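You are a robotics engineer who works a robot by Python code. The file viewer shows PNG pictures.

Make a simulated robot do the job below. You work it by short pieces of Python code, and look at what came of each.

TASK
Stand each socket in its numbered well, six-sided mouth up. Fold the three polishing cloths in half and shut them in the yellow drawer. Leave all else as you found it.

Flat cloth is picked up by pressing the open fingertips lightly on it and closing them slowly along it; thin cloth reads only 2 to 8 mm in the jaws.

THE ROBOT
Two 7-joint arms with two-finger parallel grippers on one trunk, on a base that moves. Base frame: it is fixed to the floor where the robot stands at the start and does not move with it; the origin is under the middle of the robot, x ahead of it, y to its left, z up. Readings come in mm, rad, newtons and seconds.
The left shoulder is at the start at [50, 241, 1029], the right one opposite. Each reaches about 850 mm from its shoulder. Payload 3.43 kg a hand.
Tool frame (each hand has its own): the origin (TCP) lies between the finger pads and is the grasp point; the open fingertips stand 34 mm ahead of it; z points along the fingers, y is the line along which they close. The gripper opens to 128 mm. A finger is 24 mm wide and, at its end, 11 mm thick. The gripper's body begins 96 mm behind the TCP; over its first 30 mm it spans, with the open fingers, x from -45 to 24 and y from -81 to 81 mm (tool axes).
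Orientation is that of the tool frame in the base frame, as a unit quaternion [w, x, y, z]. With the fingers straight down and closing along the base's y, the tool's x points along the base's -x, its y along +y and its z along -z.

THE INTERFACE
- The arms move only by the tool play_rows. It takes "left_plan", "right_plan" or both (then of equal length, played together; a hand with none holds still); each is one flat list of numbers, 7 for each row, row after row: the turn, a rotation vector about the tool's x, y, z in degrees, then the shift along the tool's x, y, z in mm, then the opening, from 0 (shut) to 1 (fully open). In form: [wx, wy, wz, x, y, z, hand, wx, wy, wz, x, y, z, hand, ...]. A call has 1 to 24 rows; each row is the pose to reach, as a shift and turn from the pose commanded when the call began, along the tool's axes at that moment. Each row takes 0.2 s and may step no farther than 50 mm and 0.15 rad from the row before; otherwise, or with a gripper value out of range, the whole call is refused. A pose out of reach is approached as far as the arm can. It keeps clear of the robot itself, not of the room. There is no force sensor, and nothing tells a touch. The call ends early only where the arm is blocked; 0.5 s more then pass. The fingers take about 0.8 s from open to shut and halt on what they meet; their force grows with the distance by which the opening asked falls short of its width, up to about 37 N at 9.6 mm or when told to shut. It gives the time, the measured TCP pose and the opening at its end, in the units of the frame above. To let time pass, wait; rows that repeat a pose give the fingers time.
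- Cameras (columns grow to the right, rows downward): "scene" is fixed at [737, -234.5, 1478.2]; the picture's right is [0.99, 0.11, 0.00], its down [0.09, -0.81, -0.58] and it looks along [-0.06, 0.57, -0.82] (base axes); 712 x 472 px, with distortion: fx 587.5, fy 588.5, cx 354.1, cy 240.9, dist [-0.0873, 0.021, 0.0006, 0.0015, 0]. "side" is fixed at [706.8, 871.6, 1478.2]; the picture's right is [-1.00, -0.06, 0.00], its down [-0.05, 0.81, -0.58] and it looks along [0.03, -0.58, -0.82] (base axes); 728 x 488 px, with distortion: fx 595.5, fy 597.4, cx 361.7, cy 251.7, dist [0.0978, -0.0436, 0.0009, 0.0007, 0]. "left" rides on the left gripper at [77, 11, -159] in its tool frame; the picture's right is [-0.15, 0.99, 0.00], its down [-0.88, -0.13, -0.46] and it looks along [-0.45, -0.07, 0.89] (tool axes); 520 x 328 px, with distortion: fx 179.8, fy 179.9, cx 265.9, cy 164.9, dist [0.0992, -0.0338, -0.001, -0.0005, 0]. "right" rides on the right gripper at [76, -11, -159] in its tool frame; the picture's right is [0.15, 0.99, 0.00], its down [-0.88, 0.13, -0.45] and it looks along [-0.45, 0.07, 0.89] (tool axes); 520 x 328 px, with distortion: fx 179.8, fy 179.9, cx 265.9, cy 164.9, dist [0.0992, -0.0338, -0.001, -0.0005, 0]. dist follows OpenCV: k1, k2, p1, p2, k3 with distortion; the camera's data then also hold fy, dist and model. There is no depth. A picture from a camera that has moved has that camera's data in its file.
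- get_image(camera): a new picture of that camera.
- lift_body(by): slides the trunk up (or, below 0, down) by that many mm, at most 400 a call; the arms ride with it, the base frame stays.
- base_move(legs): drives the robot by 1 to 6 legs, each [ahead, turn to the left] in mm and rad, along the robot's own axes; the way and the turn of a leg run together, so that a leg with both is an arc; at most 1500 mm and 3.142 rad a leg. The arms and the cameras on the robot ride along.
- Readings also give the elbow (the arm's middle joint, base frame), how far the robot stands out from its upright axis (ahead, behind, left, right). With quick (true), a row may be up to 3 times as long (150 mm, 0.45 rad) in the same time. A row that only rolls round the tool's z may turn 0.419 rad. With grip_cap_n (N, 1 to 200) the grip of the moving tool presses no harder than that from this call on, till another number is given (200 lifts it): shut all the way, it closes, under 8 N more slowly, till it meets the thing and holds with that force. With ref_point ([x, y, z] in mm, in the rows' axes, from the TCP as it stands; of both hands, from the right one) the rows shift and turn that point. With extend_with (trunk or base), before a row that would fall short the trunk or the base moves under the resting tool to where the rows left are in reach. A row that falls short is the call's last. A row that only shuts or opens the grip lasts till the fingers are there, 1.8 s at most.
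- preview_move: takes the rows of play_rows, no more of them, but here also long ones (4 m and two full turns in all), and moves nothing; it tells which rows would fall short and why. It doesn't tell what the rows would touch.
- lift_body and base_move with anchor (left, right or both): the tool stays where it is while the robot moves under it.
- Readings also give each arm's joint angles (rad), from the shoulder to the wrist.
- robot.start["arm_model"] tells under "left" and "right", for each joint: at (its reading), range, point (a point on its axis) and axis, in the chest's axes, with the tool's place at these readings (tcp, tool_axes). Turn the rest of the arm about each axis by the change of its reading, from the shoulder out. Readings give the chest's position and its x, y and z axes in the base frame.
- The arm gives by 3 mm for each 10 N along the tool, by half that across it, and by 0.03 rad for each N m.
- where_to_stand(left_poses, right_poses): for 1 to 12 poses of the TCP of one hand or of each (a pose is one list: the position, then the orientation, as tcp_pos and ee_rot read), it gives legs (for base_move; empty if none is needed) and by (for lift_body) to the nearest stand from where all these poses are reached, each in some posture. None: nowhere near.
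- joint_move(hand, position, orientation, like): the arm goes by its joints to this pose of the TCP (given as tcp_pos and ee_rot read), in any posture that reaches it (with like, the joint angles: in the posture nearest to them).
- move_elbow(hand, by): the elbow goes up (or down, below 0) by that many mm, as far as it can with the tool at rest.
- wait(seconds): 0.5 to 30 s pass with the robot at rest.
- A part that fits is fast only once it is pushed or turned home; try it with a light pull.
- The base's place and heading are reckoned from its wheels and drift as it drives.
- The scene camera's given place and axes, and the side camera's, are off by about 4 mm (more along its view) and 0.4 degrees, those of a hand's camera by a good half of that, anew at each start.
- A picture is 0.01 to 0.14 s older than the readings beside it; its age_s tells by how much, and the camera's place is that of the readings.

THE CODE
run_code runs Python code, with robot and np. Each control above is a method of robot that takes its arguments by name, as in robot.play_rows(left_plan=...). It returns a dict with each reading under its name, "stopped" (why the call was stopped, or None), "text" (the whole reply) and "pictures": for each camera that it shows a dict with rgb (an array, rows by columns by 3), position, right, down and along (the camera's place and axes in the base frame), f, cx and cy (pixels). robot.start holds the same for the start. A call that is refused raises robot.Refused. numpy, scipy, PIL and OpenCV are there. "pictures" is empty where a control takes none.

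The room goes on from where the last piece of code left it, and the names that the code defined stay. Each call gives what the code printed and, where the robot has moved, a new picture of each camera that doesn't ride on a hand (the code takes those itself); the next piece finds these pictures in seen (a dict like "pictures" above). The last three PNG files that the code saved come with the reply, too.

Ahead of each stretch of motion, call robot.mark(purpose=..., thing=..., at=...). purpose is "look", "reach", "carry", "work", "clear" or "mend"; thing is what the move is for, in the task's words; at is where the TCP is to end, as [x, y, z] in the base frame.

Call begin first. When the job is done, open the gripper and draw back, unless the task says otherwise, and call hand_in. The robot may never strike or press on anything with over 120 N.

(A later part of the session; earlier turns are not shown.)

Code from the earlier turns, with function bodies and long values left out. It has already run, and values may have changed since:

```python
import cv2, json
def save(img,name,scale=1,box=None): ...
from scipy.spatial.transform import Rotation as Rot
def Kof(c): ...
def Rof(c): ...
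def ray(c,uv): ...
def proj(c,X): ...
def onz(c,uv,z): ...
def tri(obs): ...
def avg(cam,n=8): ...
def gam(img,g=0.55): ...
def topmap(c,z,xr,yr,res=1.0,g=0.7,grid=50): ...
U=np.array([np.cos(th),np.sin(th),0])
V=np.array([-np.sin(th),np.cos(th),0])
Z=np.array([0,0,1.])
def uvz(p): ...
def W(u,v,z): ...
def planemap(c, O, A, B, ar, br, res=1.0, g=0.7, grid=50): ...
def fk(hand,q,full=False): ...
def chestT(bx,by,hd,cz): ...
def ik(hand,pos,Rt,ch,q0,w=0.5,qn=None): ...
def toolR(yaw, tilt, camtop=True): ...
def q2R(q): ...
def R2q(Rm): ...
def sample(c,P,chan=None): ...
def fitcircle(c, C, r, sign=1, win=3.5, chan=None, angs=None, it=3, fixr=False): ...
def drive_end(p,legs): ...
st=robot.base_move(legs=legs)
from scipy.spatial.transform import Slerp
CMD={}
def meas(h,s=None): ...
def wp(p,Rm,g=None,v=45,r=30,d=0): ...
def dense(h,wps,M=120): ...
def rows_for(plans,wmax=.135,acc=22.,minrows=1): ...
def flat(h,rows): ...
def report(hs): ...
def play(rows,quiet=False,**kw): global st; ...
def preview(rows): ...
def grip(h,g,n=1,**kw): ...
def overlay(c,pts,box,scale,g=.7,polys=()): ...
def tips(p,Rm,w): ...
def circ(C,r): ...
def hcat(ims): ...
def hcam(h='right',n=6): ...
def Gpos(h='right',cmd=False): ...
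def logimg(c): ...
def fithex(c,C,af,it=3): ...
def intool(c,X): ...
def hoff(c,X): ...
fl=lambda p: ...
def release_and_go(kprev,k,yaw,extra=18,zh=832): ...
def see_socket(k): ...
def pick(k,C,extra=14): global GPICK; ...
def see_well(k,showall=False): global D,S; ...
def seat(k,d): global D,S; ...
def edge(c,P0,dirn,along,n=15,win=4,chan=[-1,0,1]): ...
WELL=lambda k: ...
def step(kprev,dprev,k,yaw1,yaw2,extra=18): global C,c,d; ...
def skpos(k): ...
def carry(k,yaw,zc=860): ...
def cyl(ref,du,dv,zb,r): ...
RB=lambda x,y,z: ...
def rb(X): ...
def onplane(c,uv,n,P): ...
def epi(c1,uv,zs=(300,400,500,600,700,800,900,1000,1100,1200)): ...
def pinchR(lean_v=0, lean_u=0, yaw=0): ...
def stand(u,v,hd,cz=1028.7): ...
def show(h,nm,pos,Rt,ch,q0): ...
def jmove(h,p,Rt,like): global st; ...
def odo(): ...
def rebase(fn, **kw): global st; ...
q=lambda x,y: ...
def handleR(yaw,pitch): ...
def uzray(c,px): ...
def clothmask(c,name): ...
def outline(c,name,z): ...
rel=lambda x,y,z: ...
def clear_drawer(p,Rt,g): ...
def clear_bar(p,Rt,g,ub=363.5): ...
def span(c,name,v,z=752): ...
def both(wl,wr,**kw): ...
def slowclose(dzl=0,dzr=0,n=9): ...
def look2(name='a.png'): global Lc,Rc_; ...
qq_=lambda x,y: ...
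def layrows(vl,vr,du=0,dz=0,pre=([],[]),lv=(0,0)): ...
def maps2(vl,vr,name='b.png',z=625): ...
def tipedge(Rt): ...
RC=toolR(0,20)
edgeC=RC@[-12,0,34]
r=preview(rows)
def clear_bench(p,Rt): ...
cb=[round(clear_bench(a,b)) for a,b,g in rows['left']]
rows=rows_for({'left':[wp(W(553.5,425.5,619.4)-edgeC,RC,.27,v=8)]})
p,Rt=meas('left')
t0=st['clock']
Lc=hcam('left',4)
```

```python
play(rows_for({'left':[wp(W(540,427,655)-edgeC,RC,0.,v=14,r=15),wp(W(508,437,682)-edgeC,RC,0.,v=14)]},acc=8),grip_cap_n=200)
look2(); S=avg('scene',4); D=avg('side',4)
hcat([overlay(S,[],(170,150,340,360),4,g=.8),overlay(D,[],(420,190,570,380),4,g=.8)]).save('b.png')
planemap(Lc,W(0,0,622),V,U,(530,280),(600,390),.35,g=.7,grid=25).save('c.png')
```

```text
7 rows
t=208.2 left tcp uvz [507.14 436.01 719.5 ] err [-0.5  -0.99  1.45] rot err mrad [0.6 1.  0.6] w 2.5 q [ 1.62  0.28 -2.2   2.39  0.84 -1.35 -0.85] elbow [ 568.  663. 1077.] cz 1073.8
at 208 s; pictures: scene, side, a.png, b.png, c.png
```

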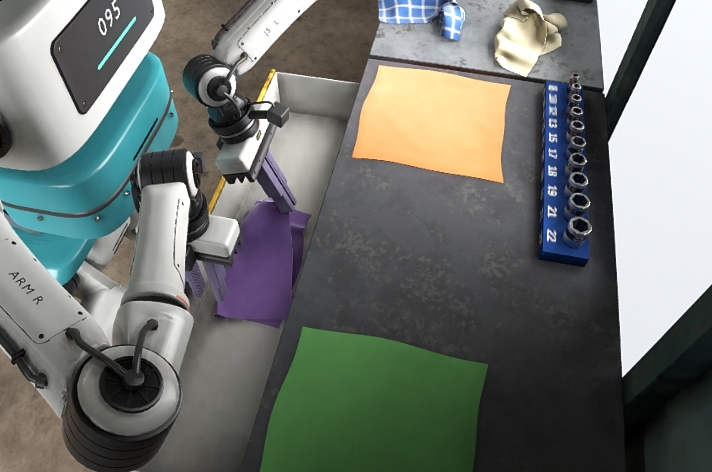

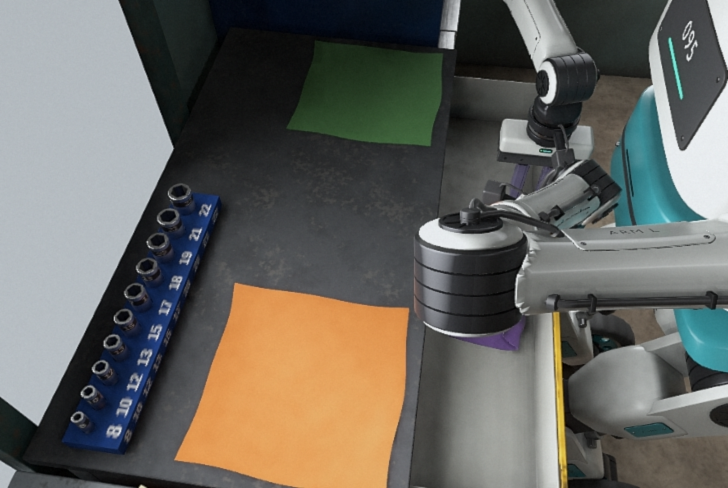

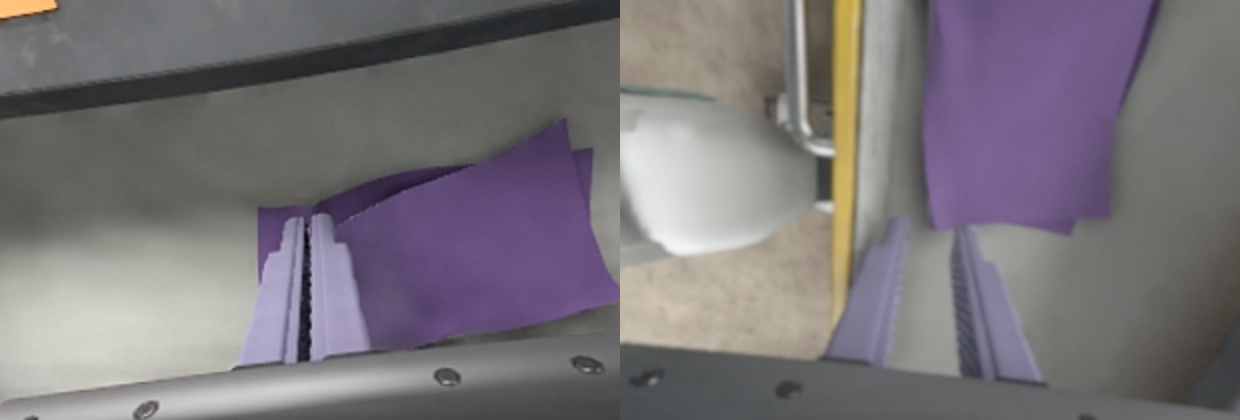

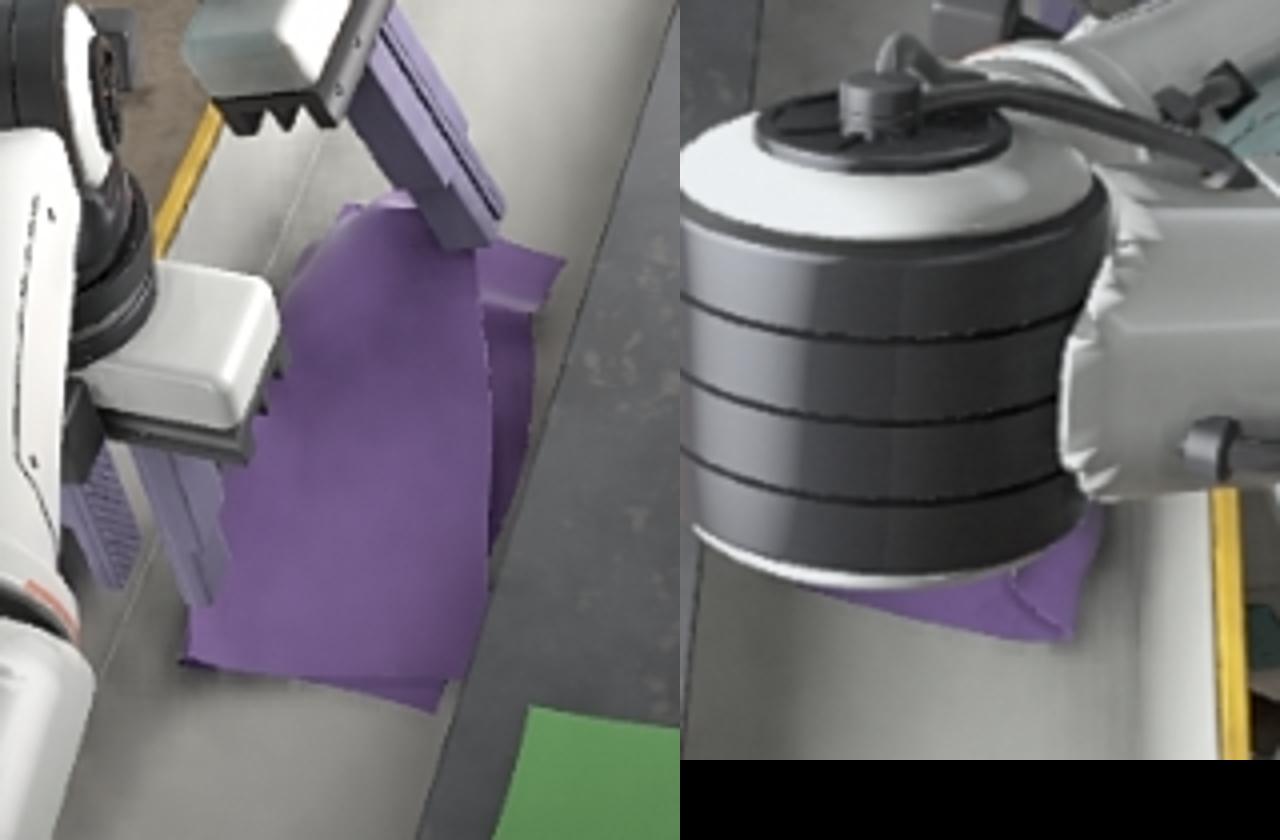

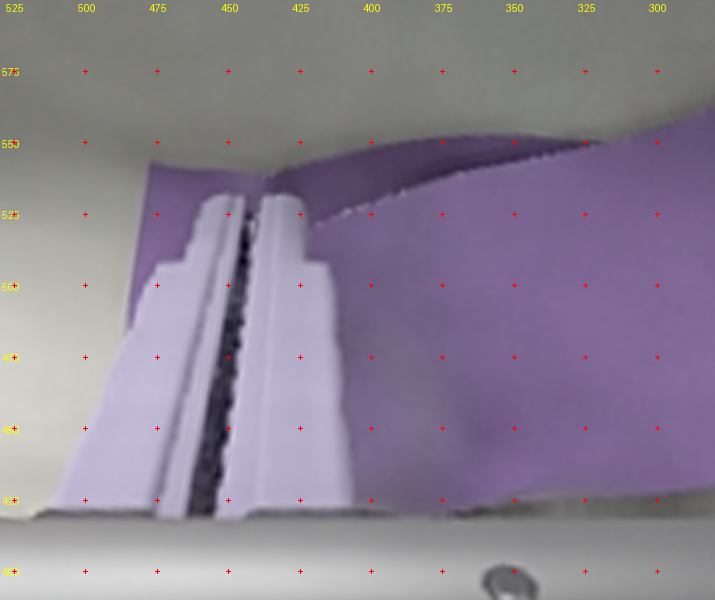

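```python
play(rows_for({'left':[wp(W(516,444,650)-edgeC,RC,0.,v=12,r=10),wp(W(523,447,622.2)-edgeC,RC,0.,v=8)]},acc=8),quiet=True)
p,Rt=CMD['left']
play({'left':[(p+W(0,2.6*(i+1),0),Rt,.045*(i+1)) for i in range(5)]+[(p+W(0,13,8),Rt,.225),(p+W(-4,14,35),Rt,.225),(p+W(-8,16,60),Rt,.225)]})
look2(); S=avg('scene',4); D=avg('side',4)
hcat([overlay(S,[],(170,150,340,360),4,g=.8),overlay(D,[],(420,190,570,380),4,g=.8)]).save('b.png')
hcat([planemap(Lc,W(0,0,624),V,U,(530,200),(600,390),.35,g=.7,grid=25),planemap(Rc_,W(0,0,624),V,U,(400,200),(600,390),.35,g=.7,grid=25)]).save('c.png')
```

```text
8 rows
t=212.2 left tcp uvz [514.25 462.42 720.1 ] err [-0.4  -0.58  1.85] rot err mrad [0.6 1.  0.6] w 28.4 q [ 1.58  0.43 -2.19  2.43  0.78 -1.36 -0.96] elbow [ 554.  709. 1065.] cz 1074.3
at 212 s; pictures: scene, side, a.png, b.png, c.png
```

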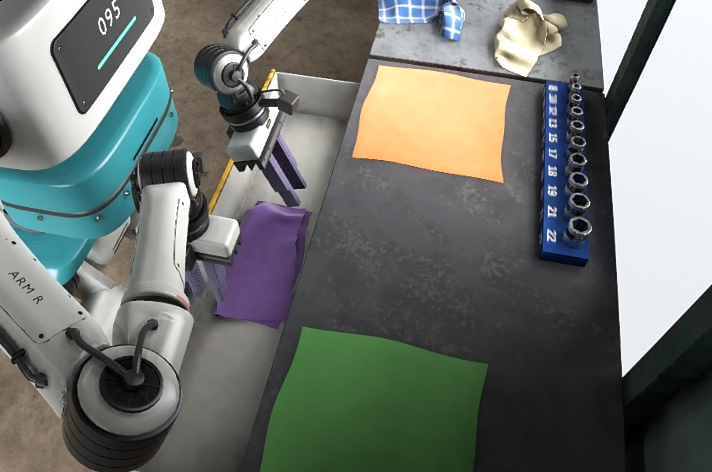

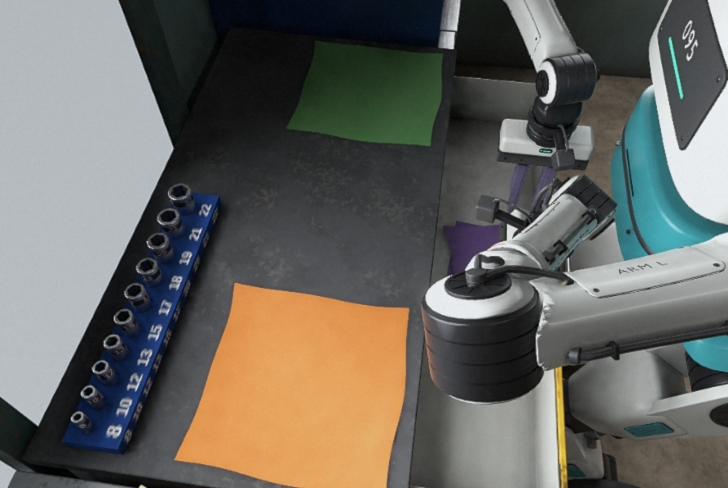

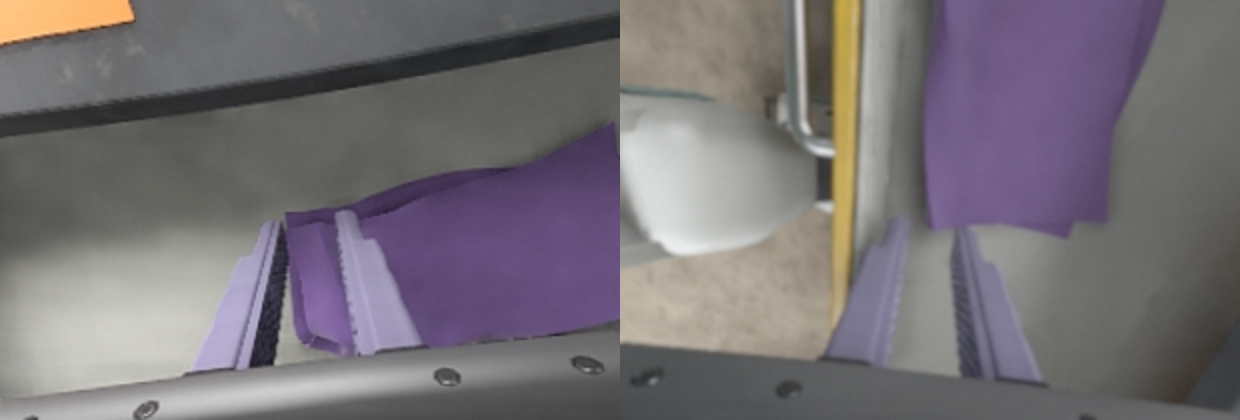

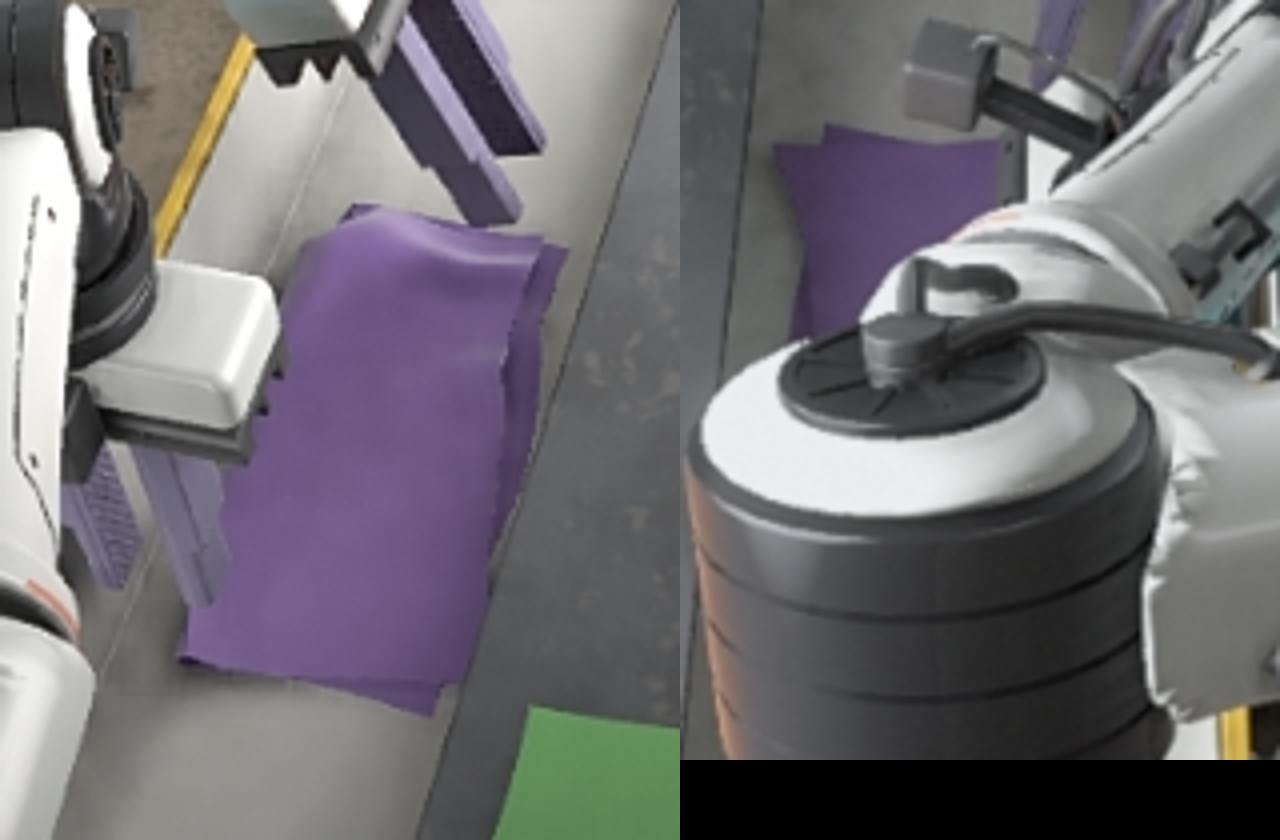

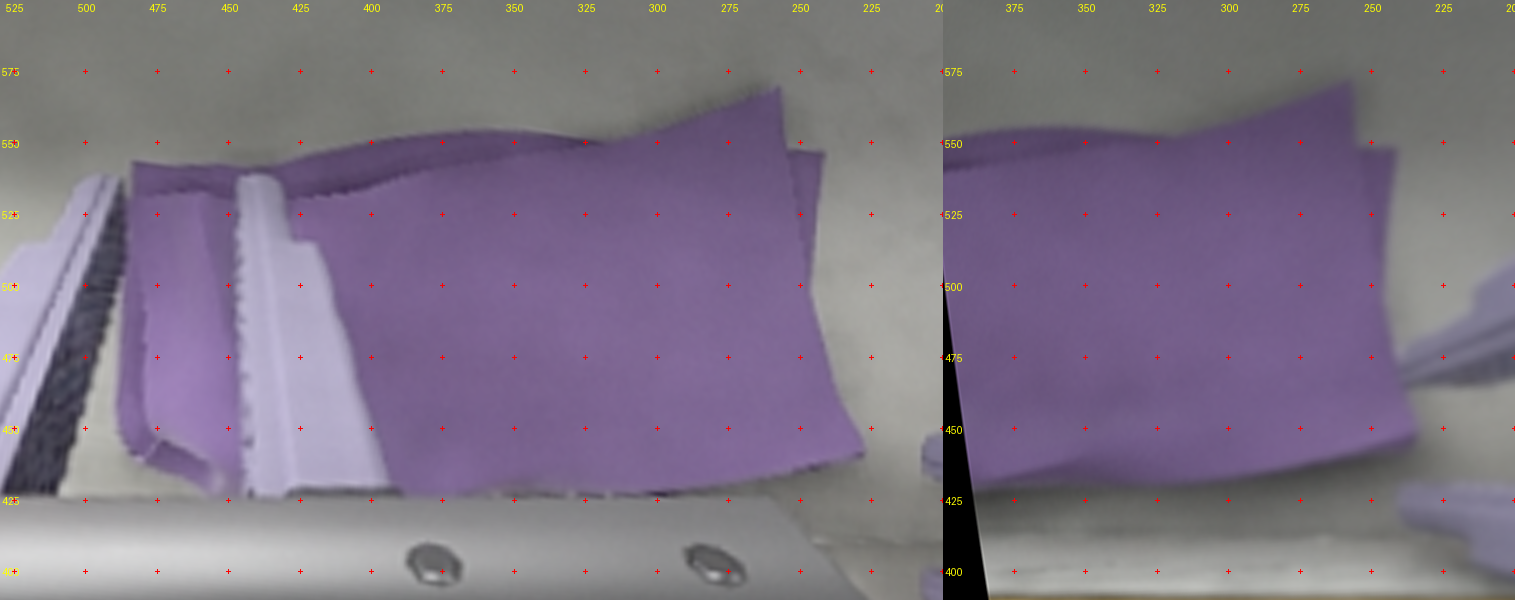

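```python
def preturn(p,Rt,a):
    o=odo(); b=np.array([o[0],o[1],0]); Rz=Rot.from_rotvec([0,0,-a]).as_matrix(); return Rz@(p-b)+b,Rz@Rt
a=np.radians(17)
tl=preturn(W(748,742,835),pinchR(),a); tr=preturn(W(744,537,835),pinchR(),a); print(uvz(tl[0]),uvz(tr[0]))
Rml=Slerp([0,1],Rot.from_matrix([CMD['left'][1],tl[1]]))(.4).as_matrix(); Rmr=Slerp([0,1],Rot.from_matrix([CMD['right'][1],tr[1]]))(.2).as_matrix()
rows=both([wp(W(535,475,850),Rml,.3,r=50),wp(tl[0],tl[1],.39)],[wp(W(500,262,850),Rmr,.3,r=60),wp(tr[0],tr[1],.39)])
def clear_bench(p,Rt):
    P=[p+Rt@[x,y,z] for x in (-45,24) for y in (-81,-40,0,40,81) for z in (-96,-126)]+[p+Rt@[x,y,z] for x in (55,105) for y in (-35,35) for z in (-135,-185)]+[p+Rt@[x,y,z] for x in (-12,12) for y in (-38,38) for z in (34,0,-40)]
    T=uvz(np.array(P)); return np.min(np.maximum(586-T[:,0],T[:,2]-752))
cb=[round(min(clear_bench(a_[0],a_[1]),clear_bench(b_[0],b_[1]))) for a_,b_ in zip(rows['left'],rows['right'])]; print(cb)
r=preview(rows)
if 'fall short' not in r['text'] and min(cb)>12:
    robot.mark(purpose='reach',thing='orange polishing cloth',at=fl(W(746,640,785)))
    play(rows)
    rebase(robot.base_move,legs=[[0.,float(a)]])
    look2(); hcat([planemap(Lc,W(0,0,752),V,U,(860,560),(920,380),.8),planemap(Rc_,W(0,0,752),V,U,(720,420),(920,380),.8)]).save('b.png')
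```

```text
[838.82 569.67 835.  ] [775.05 374.8  835.  ]
[46, 39, 30, 37, 51, 58, 56, 54, 53, 51, 50, 49, 49]
13 rows: every row is in reach
13 rows
t=215.6 left tcp uvz [838.13 569.96 835.6 ] err [-0.68  0.29  0.6 ] rot err mrad [-0.6 -2.8  1.2] w 49.7 q [ 1.65  0.37 -1.77  0.85  1.74 -1.49 -1.4 ] elbow [ 562.  687. 1093.] cz 1074.0
t=215.6 right tcp uvz [775.55 373.75 836.1 ] err [ 0.49 -1.04  1.1 ] rot err mrad [ 1.1 -1.7 -6. ] w 48.6 q [ 1.57 -0.05 -1.57  0.86 -1.57  1.57 -0.36] elbow [ 576.  148. 1073.] cz 1074.0
stopped None base uv [215.98 351.72] heading 17.8
t=217.1 left tcp uvz [742.93 746.95 835.7 ] err [-0.01 -0.6   0.7 ] rot err mrad [-1.5 -1.4  1.8] w 49.7 q [ 1.65  0.36 -1.77  0.84  1.74 -1.49 -1.4 ] elbow [ 444.  775. 1093.] cz 1074.0
t=217.1 right tcp uvz [742.53 541.36 836.  ] err [ 1.38 -1.16  1.  ] rot err mrad [-2.8  0.1 -1.1] w 48.6 q [ 1.57 -0.06 -1.57  0.85 -1.57  1.57 -0.36] elbow [ 619.  268. 1073.] cz 1074.0
at 217 s; pictures: scene, side, a.png, b.png
```

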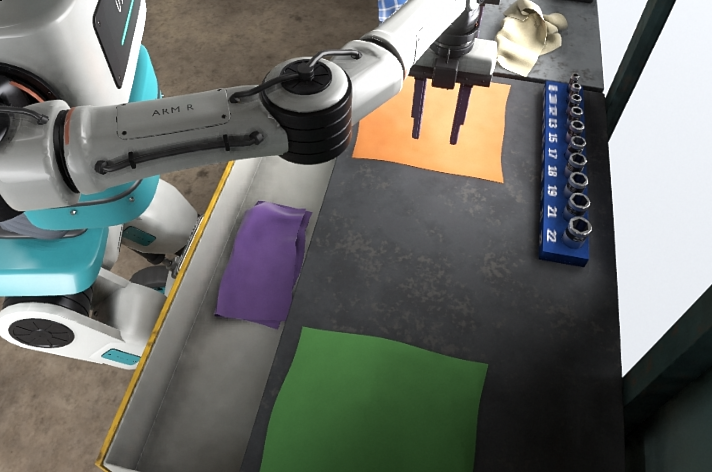

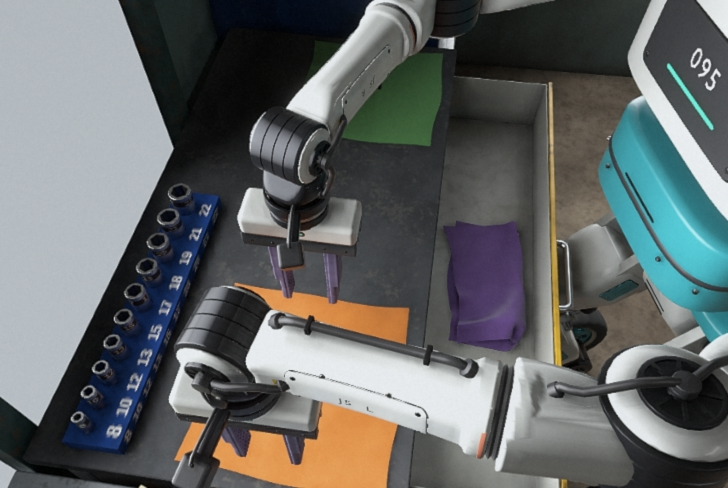

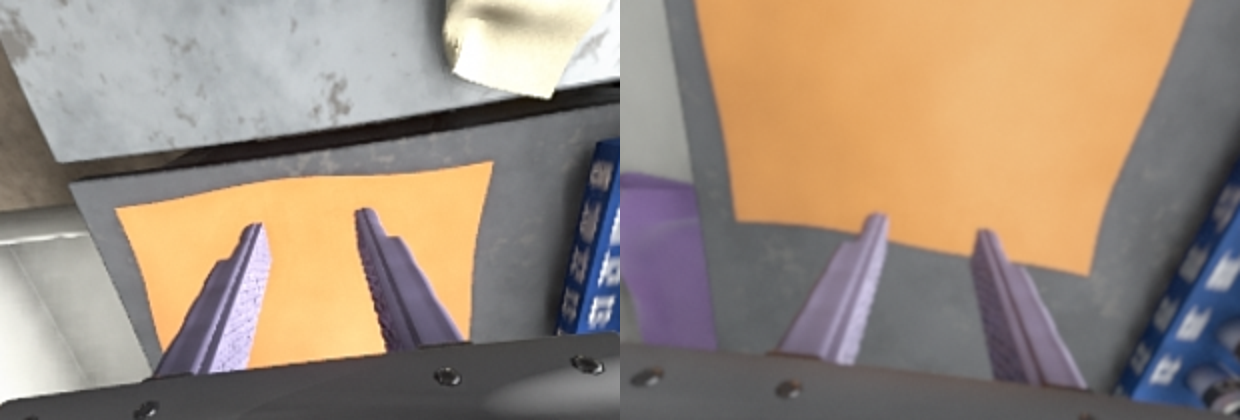

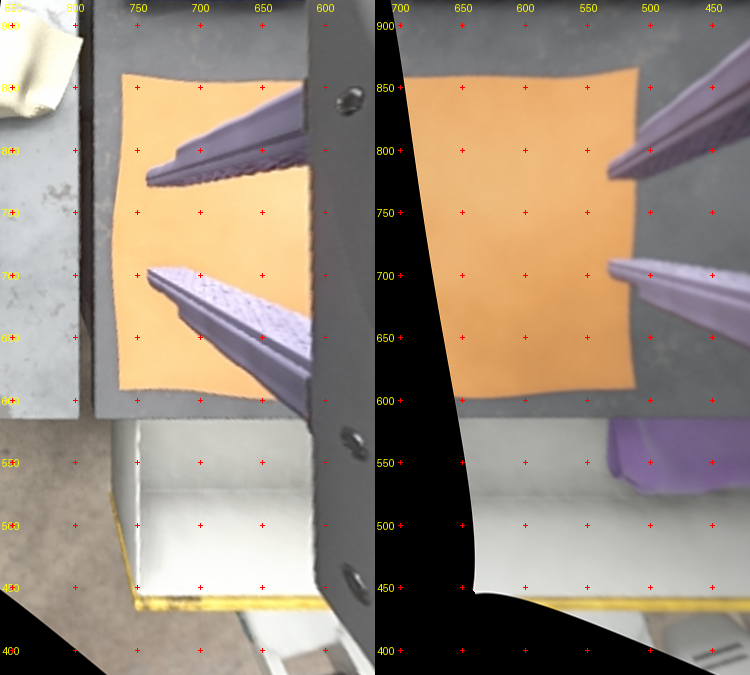

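```python
a_,b_=span(Rc_,'orange',545); c_,d_=span(Lc,'orange',752); print(a_,b_,c_,d_)
RP0=pinchR(); PL=W(745.2,747.5,0); PR=W(746.8-1,541,0)
play(both([wp(PL+[0,0,798],RP0,.39,r=0),wp(PL+[0,0,783.8],RP0,.39,v=6)],[wp(PR+[0,0,799],RP0,.39,r=0),wp(PR+[0,0,785.3],RP0,.39,v=6)]))
look2()
```

```text
609.5901350727189 860.6535285183335 608.2508832600917 860.7985252832073
5 rows
t=218.4 left tcp uvz [744.84 746.93 784.7 ] err [-0.36 -0.57  0.9 ] rot err mrad [-0.1 -2.8  5.4] w 49.7 q [ 1.55  0.34 -1.77  0.8   1.7  -1.41 -1.43] elbow [ 448.  770. 1065.] cz 1074.0
t=218.4 right tcp uvz [747.19 539.9  787.1 ] err [ 1.39 -1.1   1.8 ] rot err mrad [-1.5 -1.3  4.1] w 48.6 q [ 1.49 -0.07 -1.61  0.81 -1.61  1.49 -0.38] elbow [ 617.  270. 1048.] cz 1074.0
at 218 s; pictures: scene, side, a.png
```

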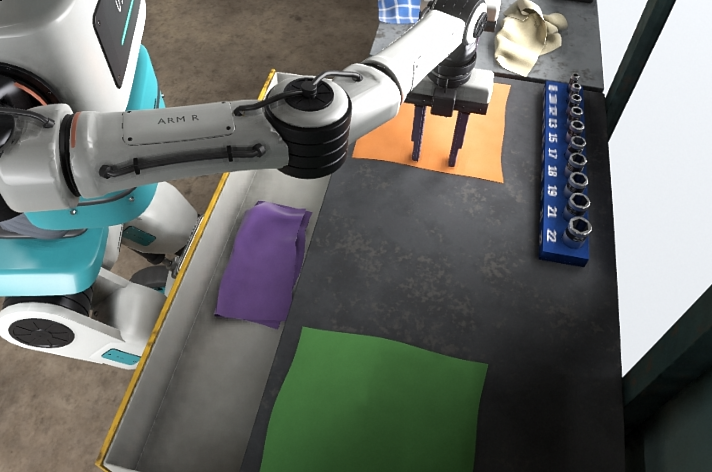

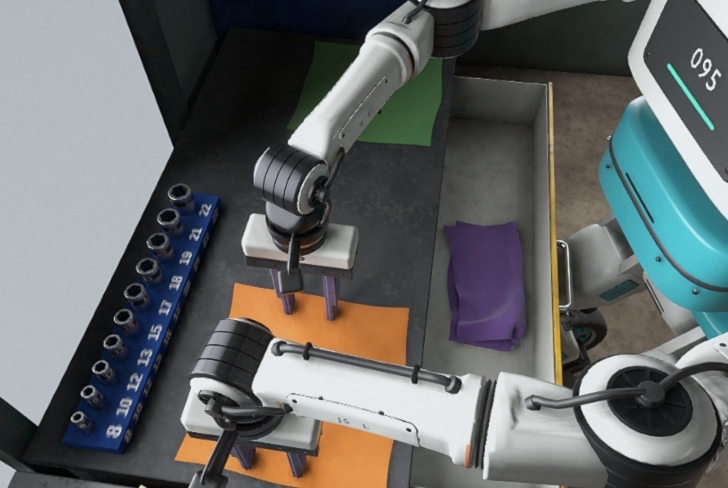

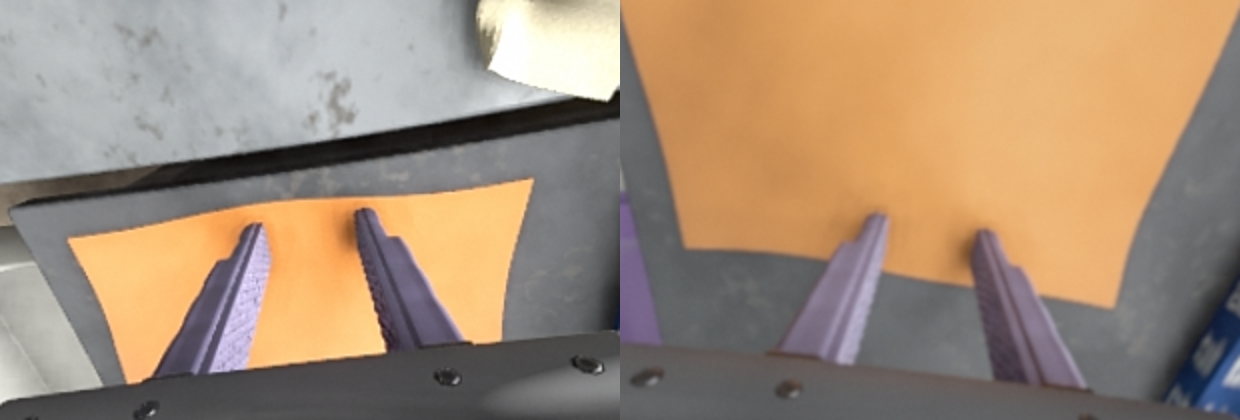

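```python
robot.mark(purpose='work',thing='orange polishing cloth',at=fl(PL+[0,0,785]))
rows={'left':[(CMD['left'][0]+[0,0,-.3],RP0,0.)]*2,'right':[(CMD['right'][0],RP0,0.)]*2}
play(rows,grip_cap_n=5); look2()
def halves(name,dv=(12,14)):
    for h,c_,d in (('left',Lc,dv[0]),('right',Rc_,dv[1])):
        hsv=cv2.cvtColor(np.clip(c_['rgb'],0,255).astype(np.uint8),cv2.COLOR_RGB2HSV).astype(int); hh,ss,vv=hsv[...,0],hsv[...,1],hsv[...,2]
        m={'orange':(hh>8)&(hh<28)&(ss>70)&(vv>120),'green':(hh>40)&(hh<75)&(ss>60)&(vv>15)}[name]
        t=uvz(meas(h)[0]); us=np.arange(590,890,.5); P=us[:,None]*U+t[1]*V+751*Z; uv=proj(c_,P).round().astype(int); ok=m[uv[:,1].clip(0,327),uv[:,0].clip(0,519)]
        print(h,'near',round(t[0]-1.3-us[ok].min(),1),'far',round(us[ok].max()-t[0]+1.3,1))
halves('orange')
```

```text
2 rows
t=222.4 left tcp uvz [745.18 747.56 784.8 ] err [-0.02  0.06  1.3 ] rot err mrad [-1.5 -1.3  5.4] w 0.0 q [ 1.55  0.34 -1.76  0.8   1.7  -1.42 -1.43] elbow [ 448.  770. 1064.] cz 1074.0
t=222.4 right tcp uvz [746.77 540.16 787.1 ] err [ 0.97 -0.84  1.8 ] rot err mrad [-4.3 -1.2  4.1] w 2.5 q [ 1.49 -0.07 -1.61  0.81 -1.61  1.49 -0.38] elbow [ 617.  271. 1048.] cz 1074.0
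left near 134.4 far 116.1
right near 124.0 far 96.0
at 222 s; pictures: scene, side, a.png
```

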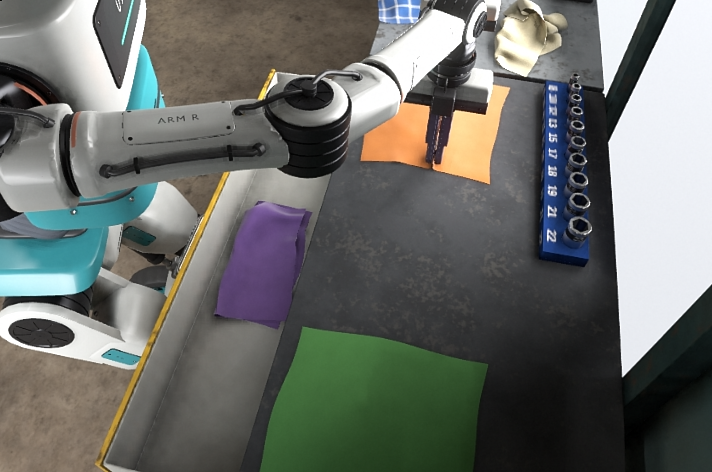

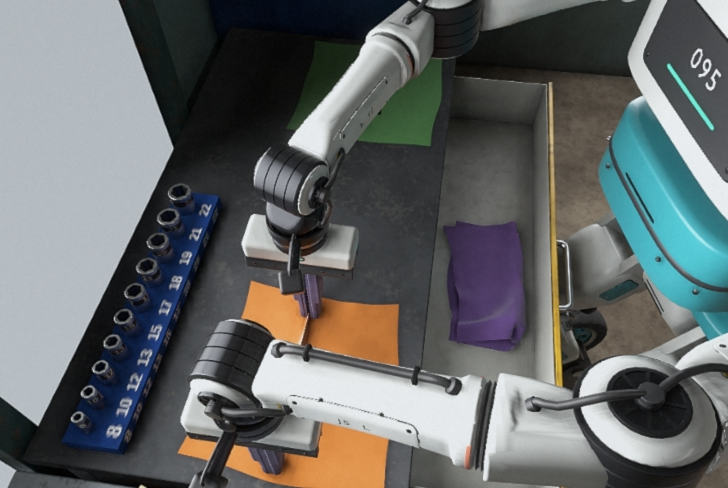

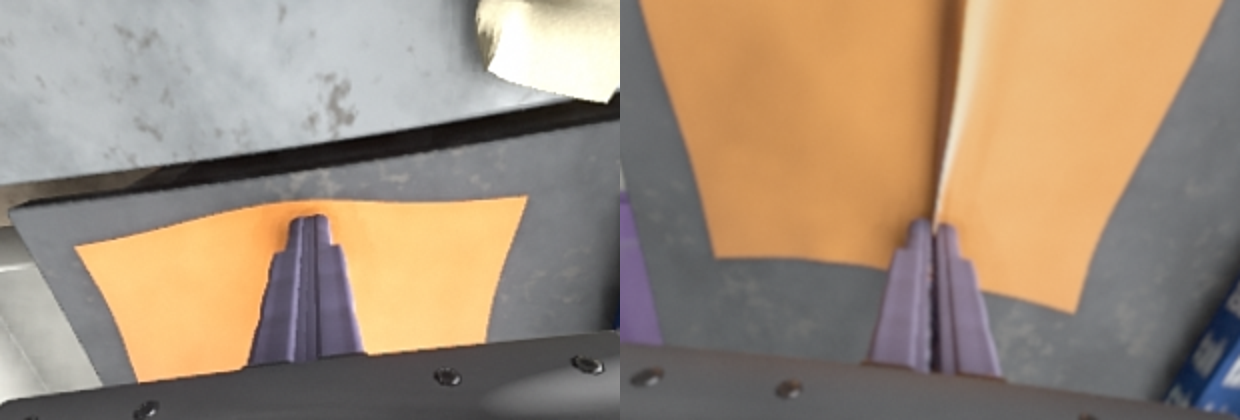

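```python
robot.mark(purpose='mend',thing='orange polishing cloth',at=fl(PL+[0,0,785]))
pl_=CMD['left'][0]; pr_=CMD['right'][0]
rows={'left':[(pl_+[0,0,dz],RP0,g) for dz,g in ((8,0),(15,.2),(19,.39),(17,.39))],'right':[(pr_+[0,0,dz],RP0,0.) for dz in (3,8,14,16)]}
play(rows,grip_cap_n=200); look2(); halves('orange')
planemap(Lc,W(0,0,751),V,U,(800,620),(900,580),.4,g=1.6,grid=25).save('b.png')
```

```text
4 rows
t=223.5 left tcp uvz [744.97 747.64 801.8 ] err [-0.23  0.14  1.3 ] rot err mrad [-3.  -2.7  5.4] w 49.7 q [ 1.58  0.35 -1.75  0.81  1.7  -1.45 -1.42] elbow [ 446.  771. 1072.] cz 1074.0
t=223.5 right tcp uvz [747.09 539.89 802.6 ] err [ 1.29 -1.11  1.3 ] rot err mrad [-4.3 -1.2  4.1] w 2.5 q [ 1.51 -0.07 -1.6   0.82 -1.6   1.52 -0.38] elbow [ 618.  270. 1056.] cz 1074.0
left near 133.2 far 117.3
right near 121.3 far 93.7
at 224 s; pictures: scene, side, a.png, b.png
```

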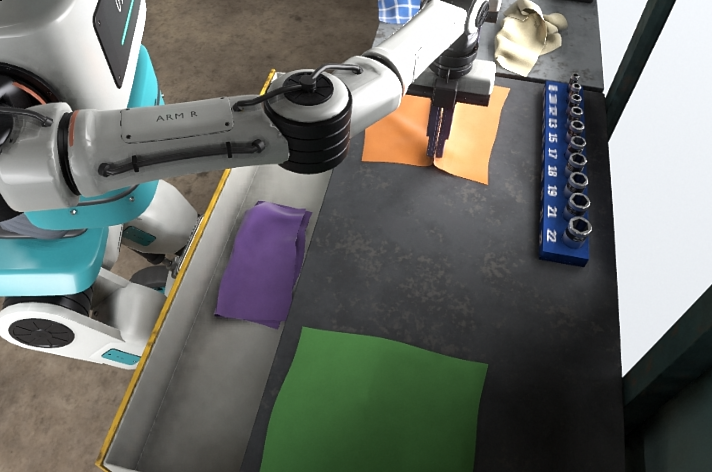

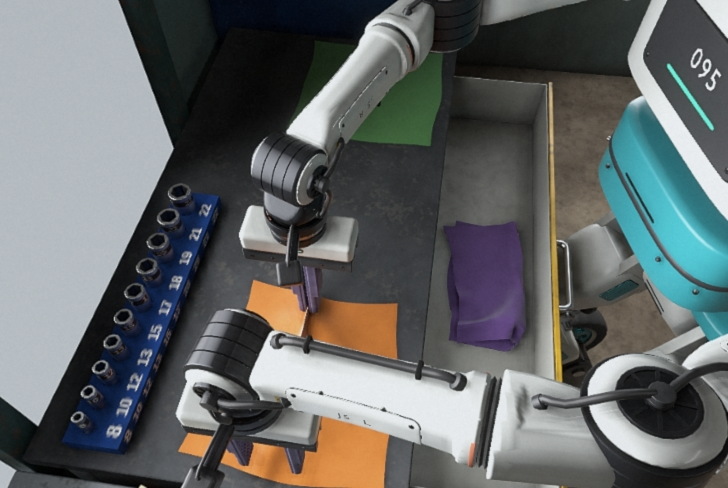

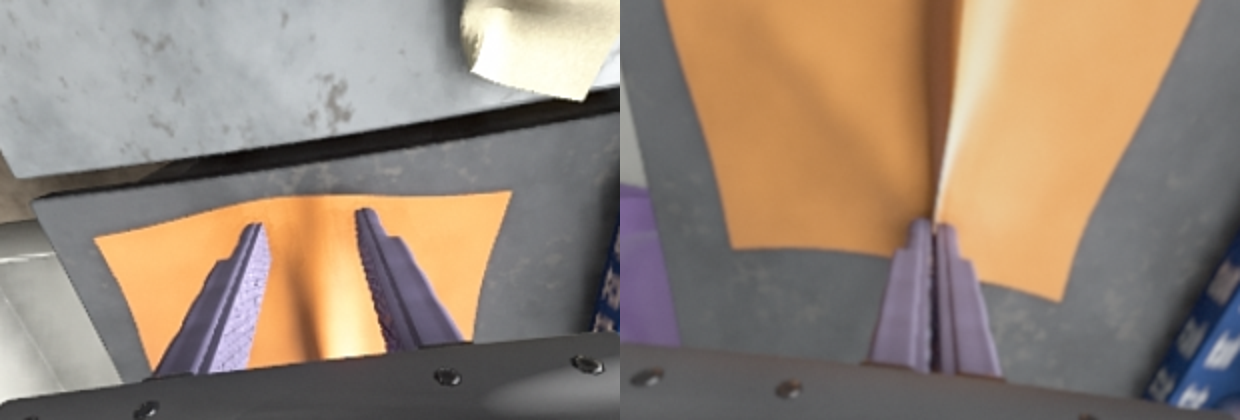

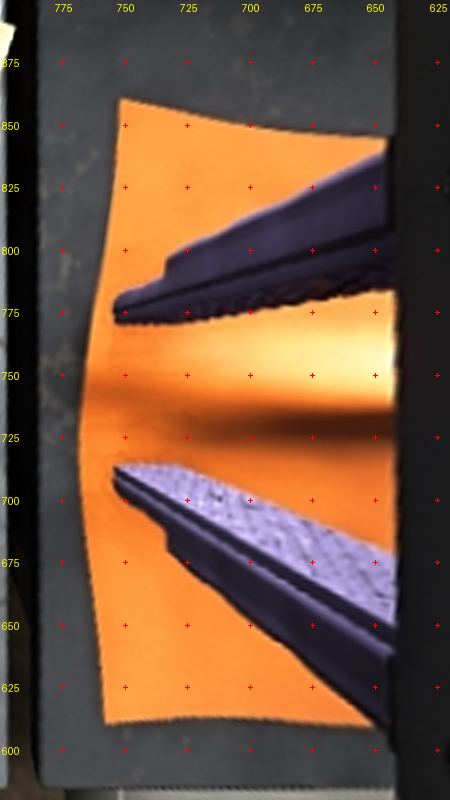

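```python
PL=W(746.5,742,0)
play(rows_for({'left':[wp(PL+[0,0,794],RP0,.39,r=0),wp(PL+[0,0,783.3],RP0,.39,v=6)]}))
play({'left':[(CMD['left'][0],RP0,0.)]*2},grip_cap_n=5); look2(); halves('orange')
```

```text
3 rows
t=224.6 left tcp uvz [746.18 741.33 784.5 ] err [-0.32 -0.67  1.2 ] rot err mrad [-3.  -2.7  4.1] w 49.7 q [ 1.56  0.33 -1.78  0.81  1.71 -1.41 -1.41] elbow [ 449.  768. 1066.] cz 1073.5
2 rows
t=228.2 left tcp uvz [746.67 741.48 784.7 ] err [ 0.17 -0.52  1.4 ] rot err mrad [-4.3 -1.2  4.1] w 2.9 q [ 1.56  0.33 -1.77  0.8   1.71 -1.41 -1.42] elbow [ 450.  767. 1065.] cz 1073.5
left near 120.9 far 93.1
right near 121.2 far 93.3
at 228 s; pictures: scene, side, a.png
```

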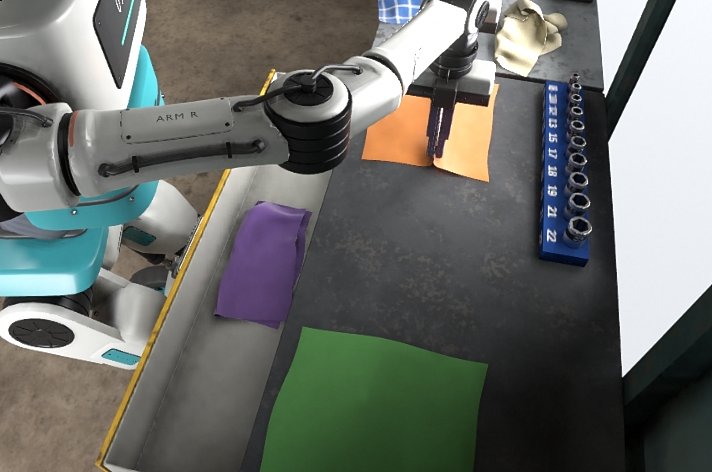

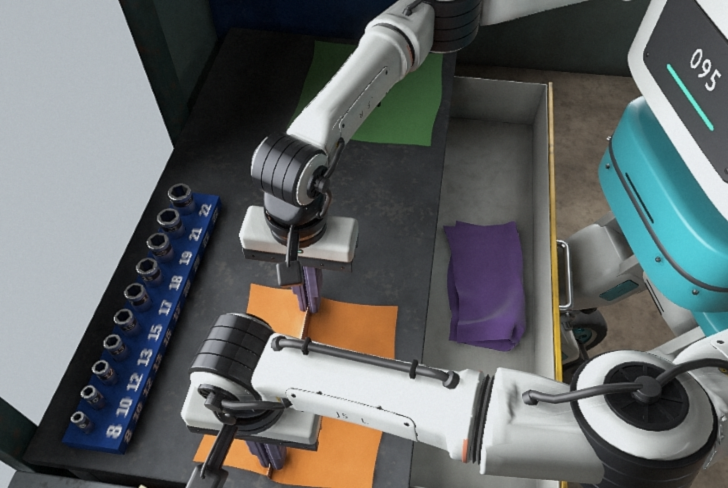

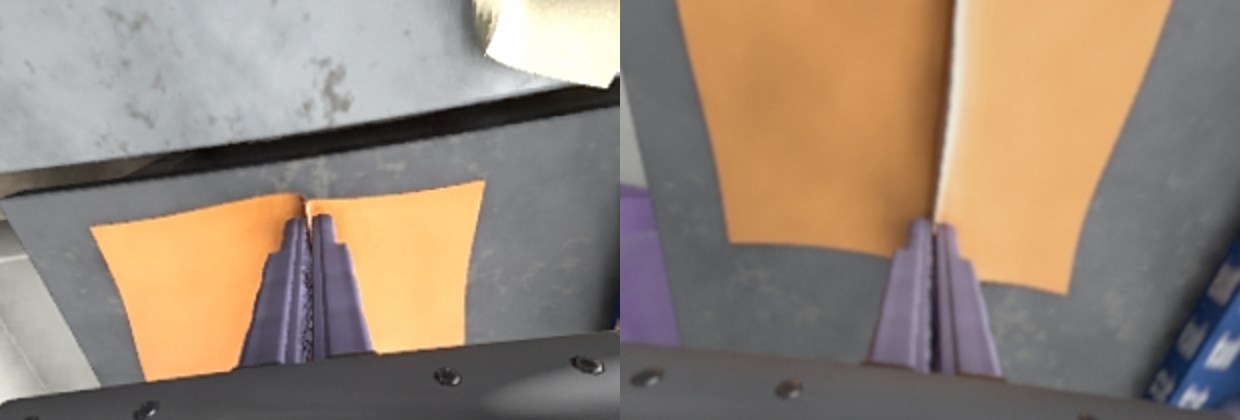

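```python
T15=pinchR(0,-12)
rows=both([wp(W(740,738,892),RP0,v=24,r=40,d=34),wp(W(542,700.5,885),T15,v=30,d=34)],[wp(W(739,537.5,892),RP0,v=24,r=40,d=34),wp(W(541,500,884),T15,v=30,d=34)],acc=9)
r=preview(rows)
if 'fall short' not in r['text']:
    robot.mark(purpose='carry',thing='orange polishing cloth',at=fl(W(444,600,666)))
    play(rows,grip_cap_n=200); look2(); S=avg('scene',3); D=avg('side',3)
    hcat([overlay(S,[],(220,0,420,240),3,g=1),overlay(D,[],(380,248,580,488),3,g=1)]).save('b.png')
```

```text
15 rows: every row is in reach
15 rows
t=231.6 left tcp uvz [534.57 699.96 919.3 ] err [-0.36 -0.54  1.04] rot err mrad [-1.4 -0.4  0.6] w 2.9 q [ 1.92  1.07 -1.7   2.16  1.66 -1.48 -0.8 ] elbow [ 257.  895. 1128.] cz 1073.9
t=231.6 right tcp uvz [535.53 499.13 918.4 ] err [ 1.6  -0.87  1.14] rot err mrad [0.1 0.9 0.7] w 2.5 q [ 1.78  0.06 -1.5   1.85 -1.53  1.7   0.53] elbow [ 626.  233. 1140.] cz 1073.9
at 233 s; pictures: scene, side, a.png, b.png
```

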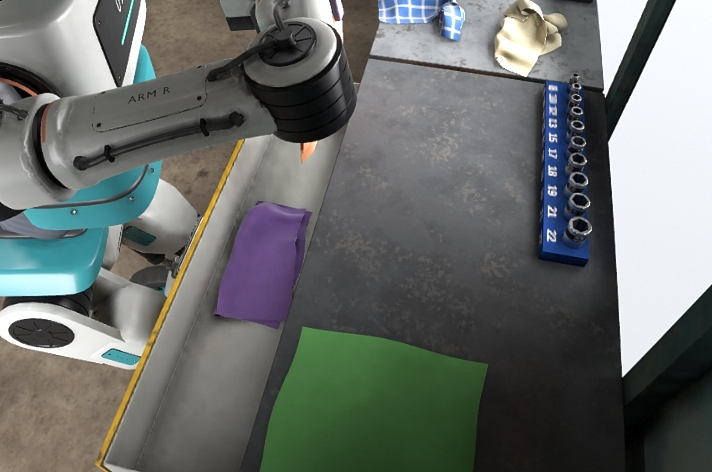

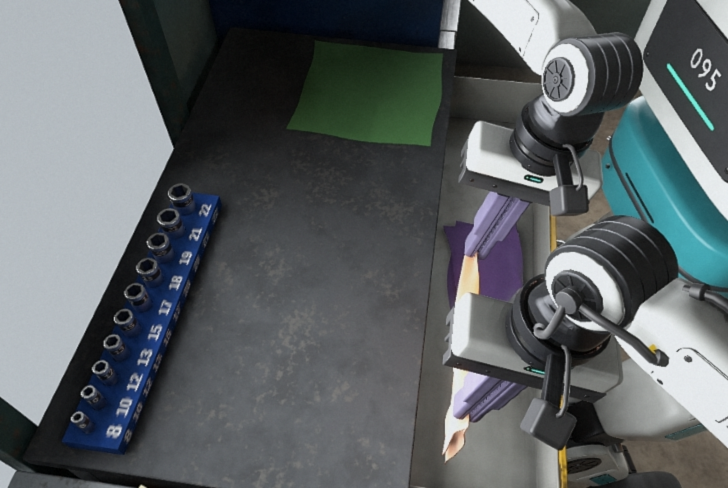

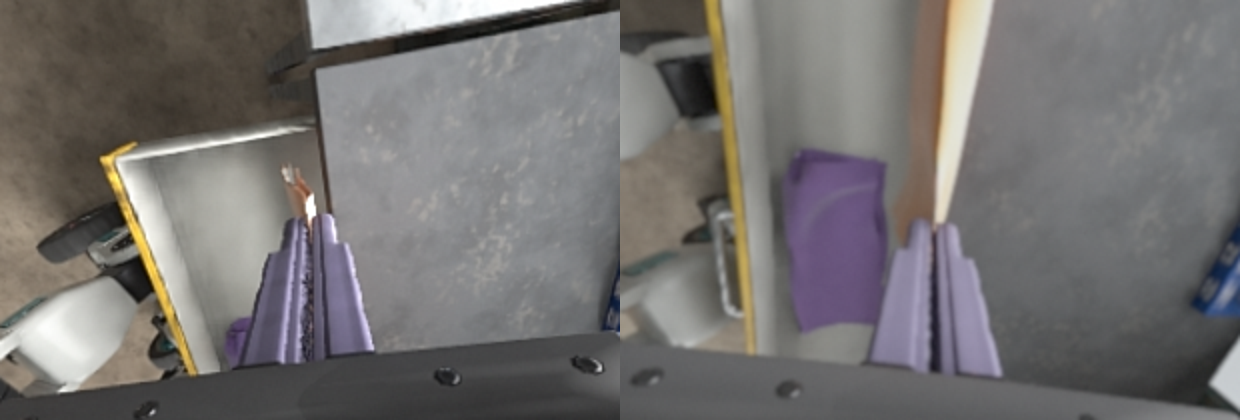

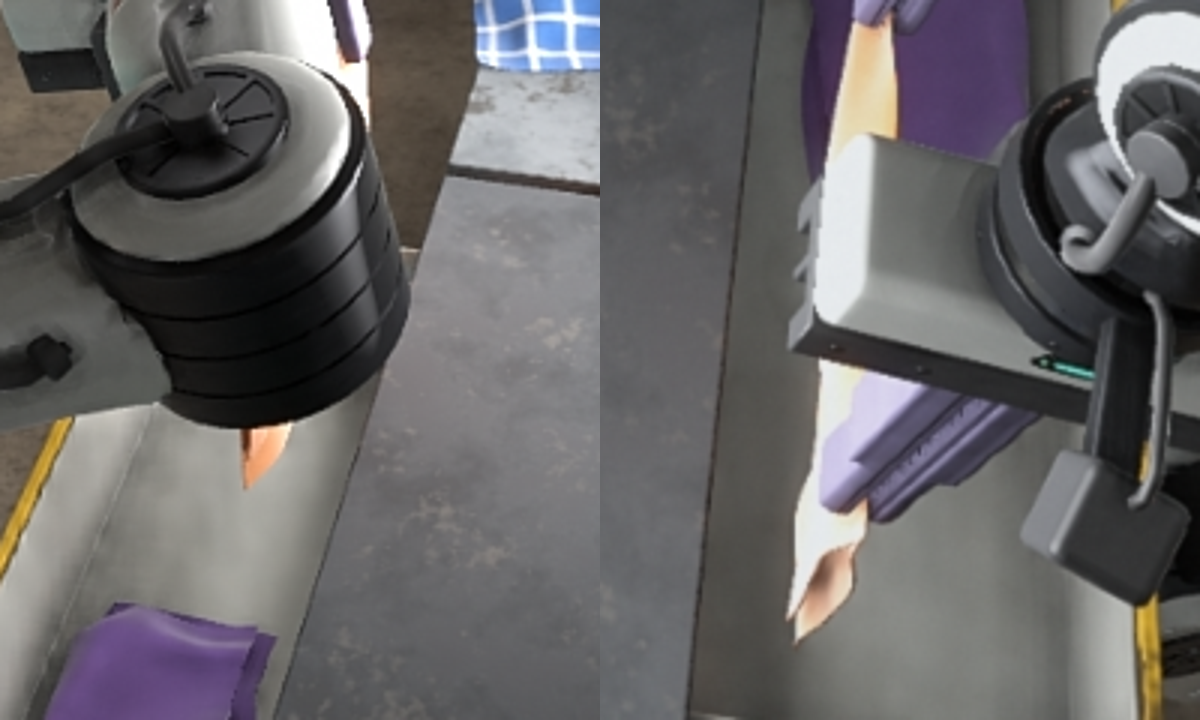

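```python
print('left corners',uvz(onz(Lc,qq_(283,165),765)),uvz(onz(Lc,qq_(297,168),792)),'wall top',uvz(onz(Lc,qq_(250,141),722)),uvz(onz(Lc,qq_(150,154),722)))
print('purple left end',uvz(onz(Rc_,qq_(800-620,150),624)),uvz(onz(Rc_,qq_(886-620,163),624)))
LAY=[(544,810,20,30),(565,752,27,16),(567,738,26,9),(555,727,22,11),(535,714,17,13),(510,697,12,13),(484,675,6,13),(461,651,2,12),(449,637,0,9),(445,632,0,6)]
rows=layrows(700.5,500); r=preview(rows)
```

```text
left corners [543.66 719.88 765.  ] [551.31 720.64 792.  ] wall top [522.16 737.91 722.  ] [435.24 740.64 722.  ]
purple left end [445.55 487.11 624.  ] [541.67 484.63 624.  ]
26 rows: every row is in reach
at 233 s; pictures: scene, side
```

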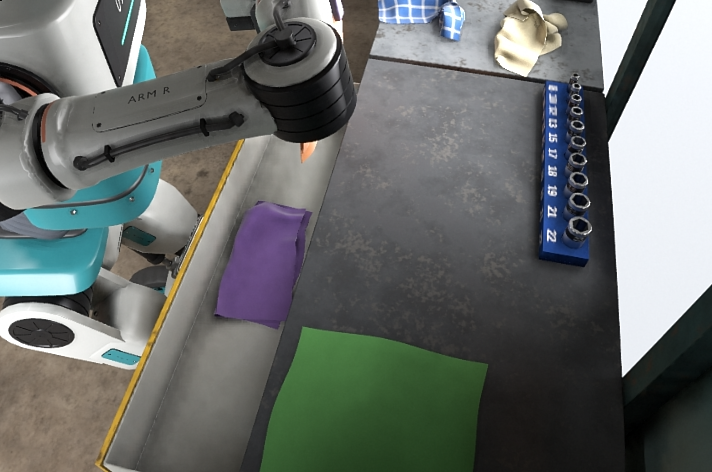

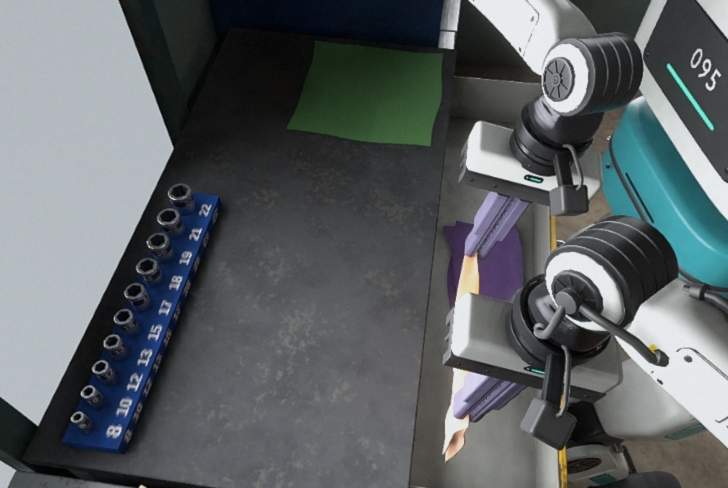

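```python
LAY=[(544,810,20,36),(564,752,27,18),(566,738,26,11),(555,727,22,12),(535,714,17,14),(510,697,12,14),(484,675,6,14),(461,651,2,13),(449,637,0,10),(445,632,0,7)]
rows=layrows(707.5,507); print(len(rows['left']))
play(rows); look2(); maps2(707,507,z=623)
```

```text
23
23 rows
t=238.1 left tcp uvz [444.81 706.79 666.2 ] err [-0.19 -0.71  0.2 ] rot err mrad [-5.7  0.3 -0.2] w 2.9 q [ 1.44  1.08 -2.06  2.15  1.16 -1.11 -0.71] elbow [ 259.  898. 1043.] cz 1073.1
t=238.1 right tcp uvz [445.51 505.43 665.9 ] err [ 0.51 -1.57  0.9 ] rot err mrad [-4.3 -1.2 -3.1] w 2.5 q [ 1.31 -0.07 -1.93  1.75 -1.89  1.31  0.66] elbow [606. 268. 988.] cz 1073.1
at 238 s; pictures: scene, side, a.png, b.png
```

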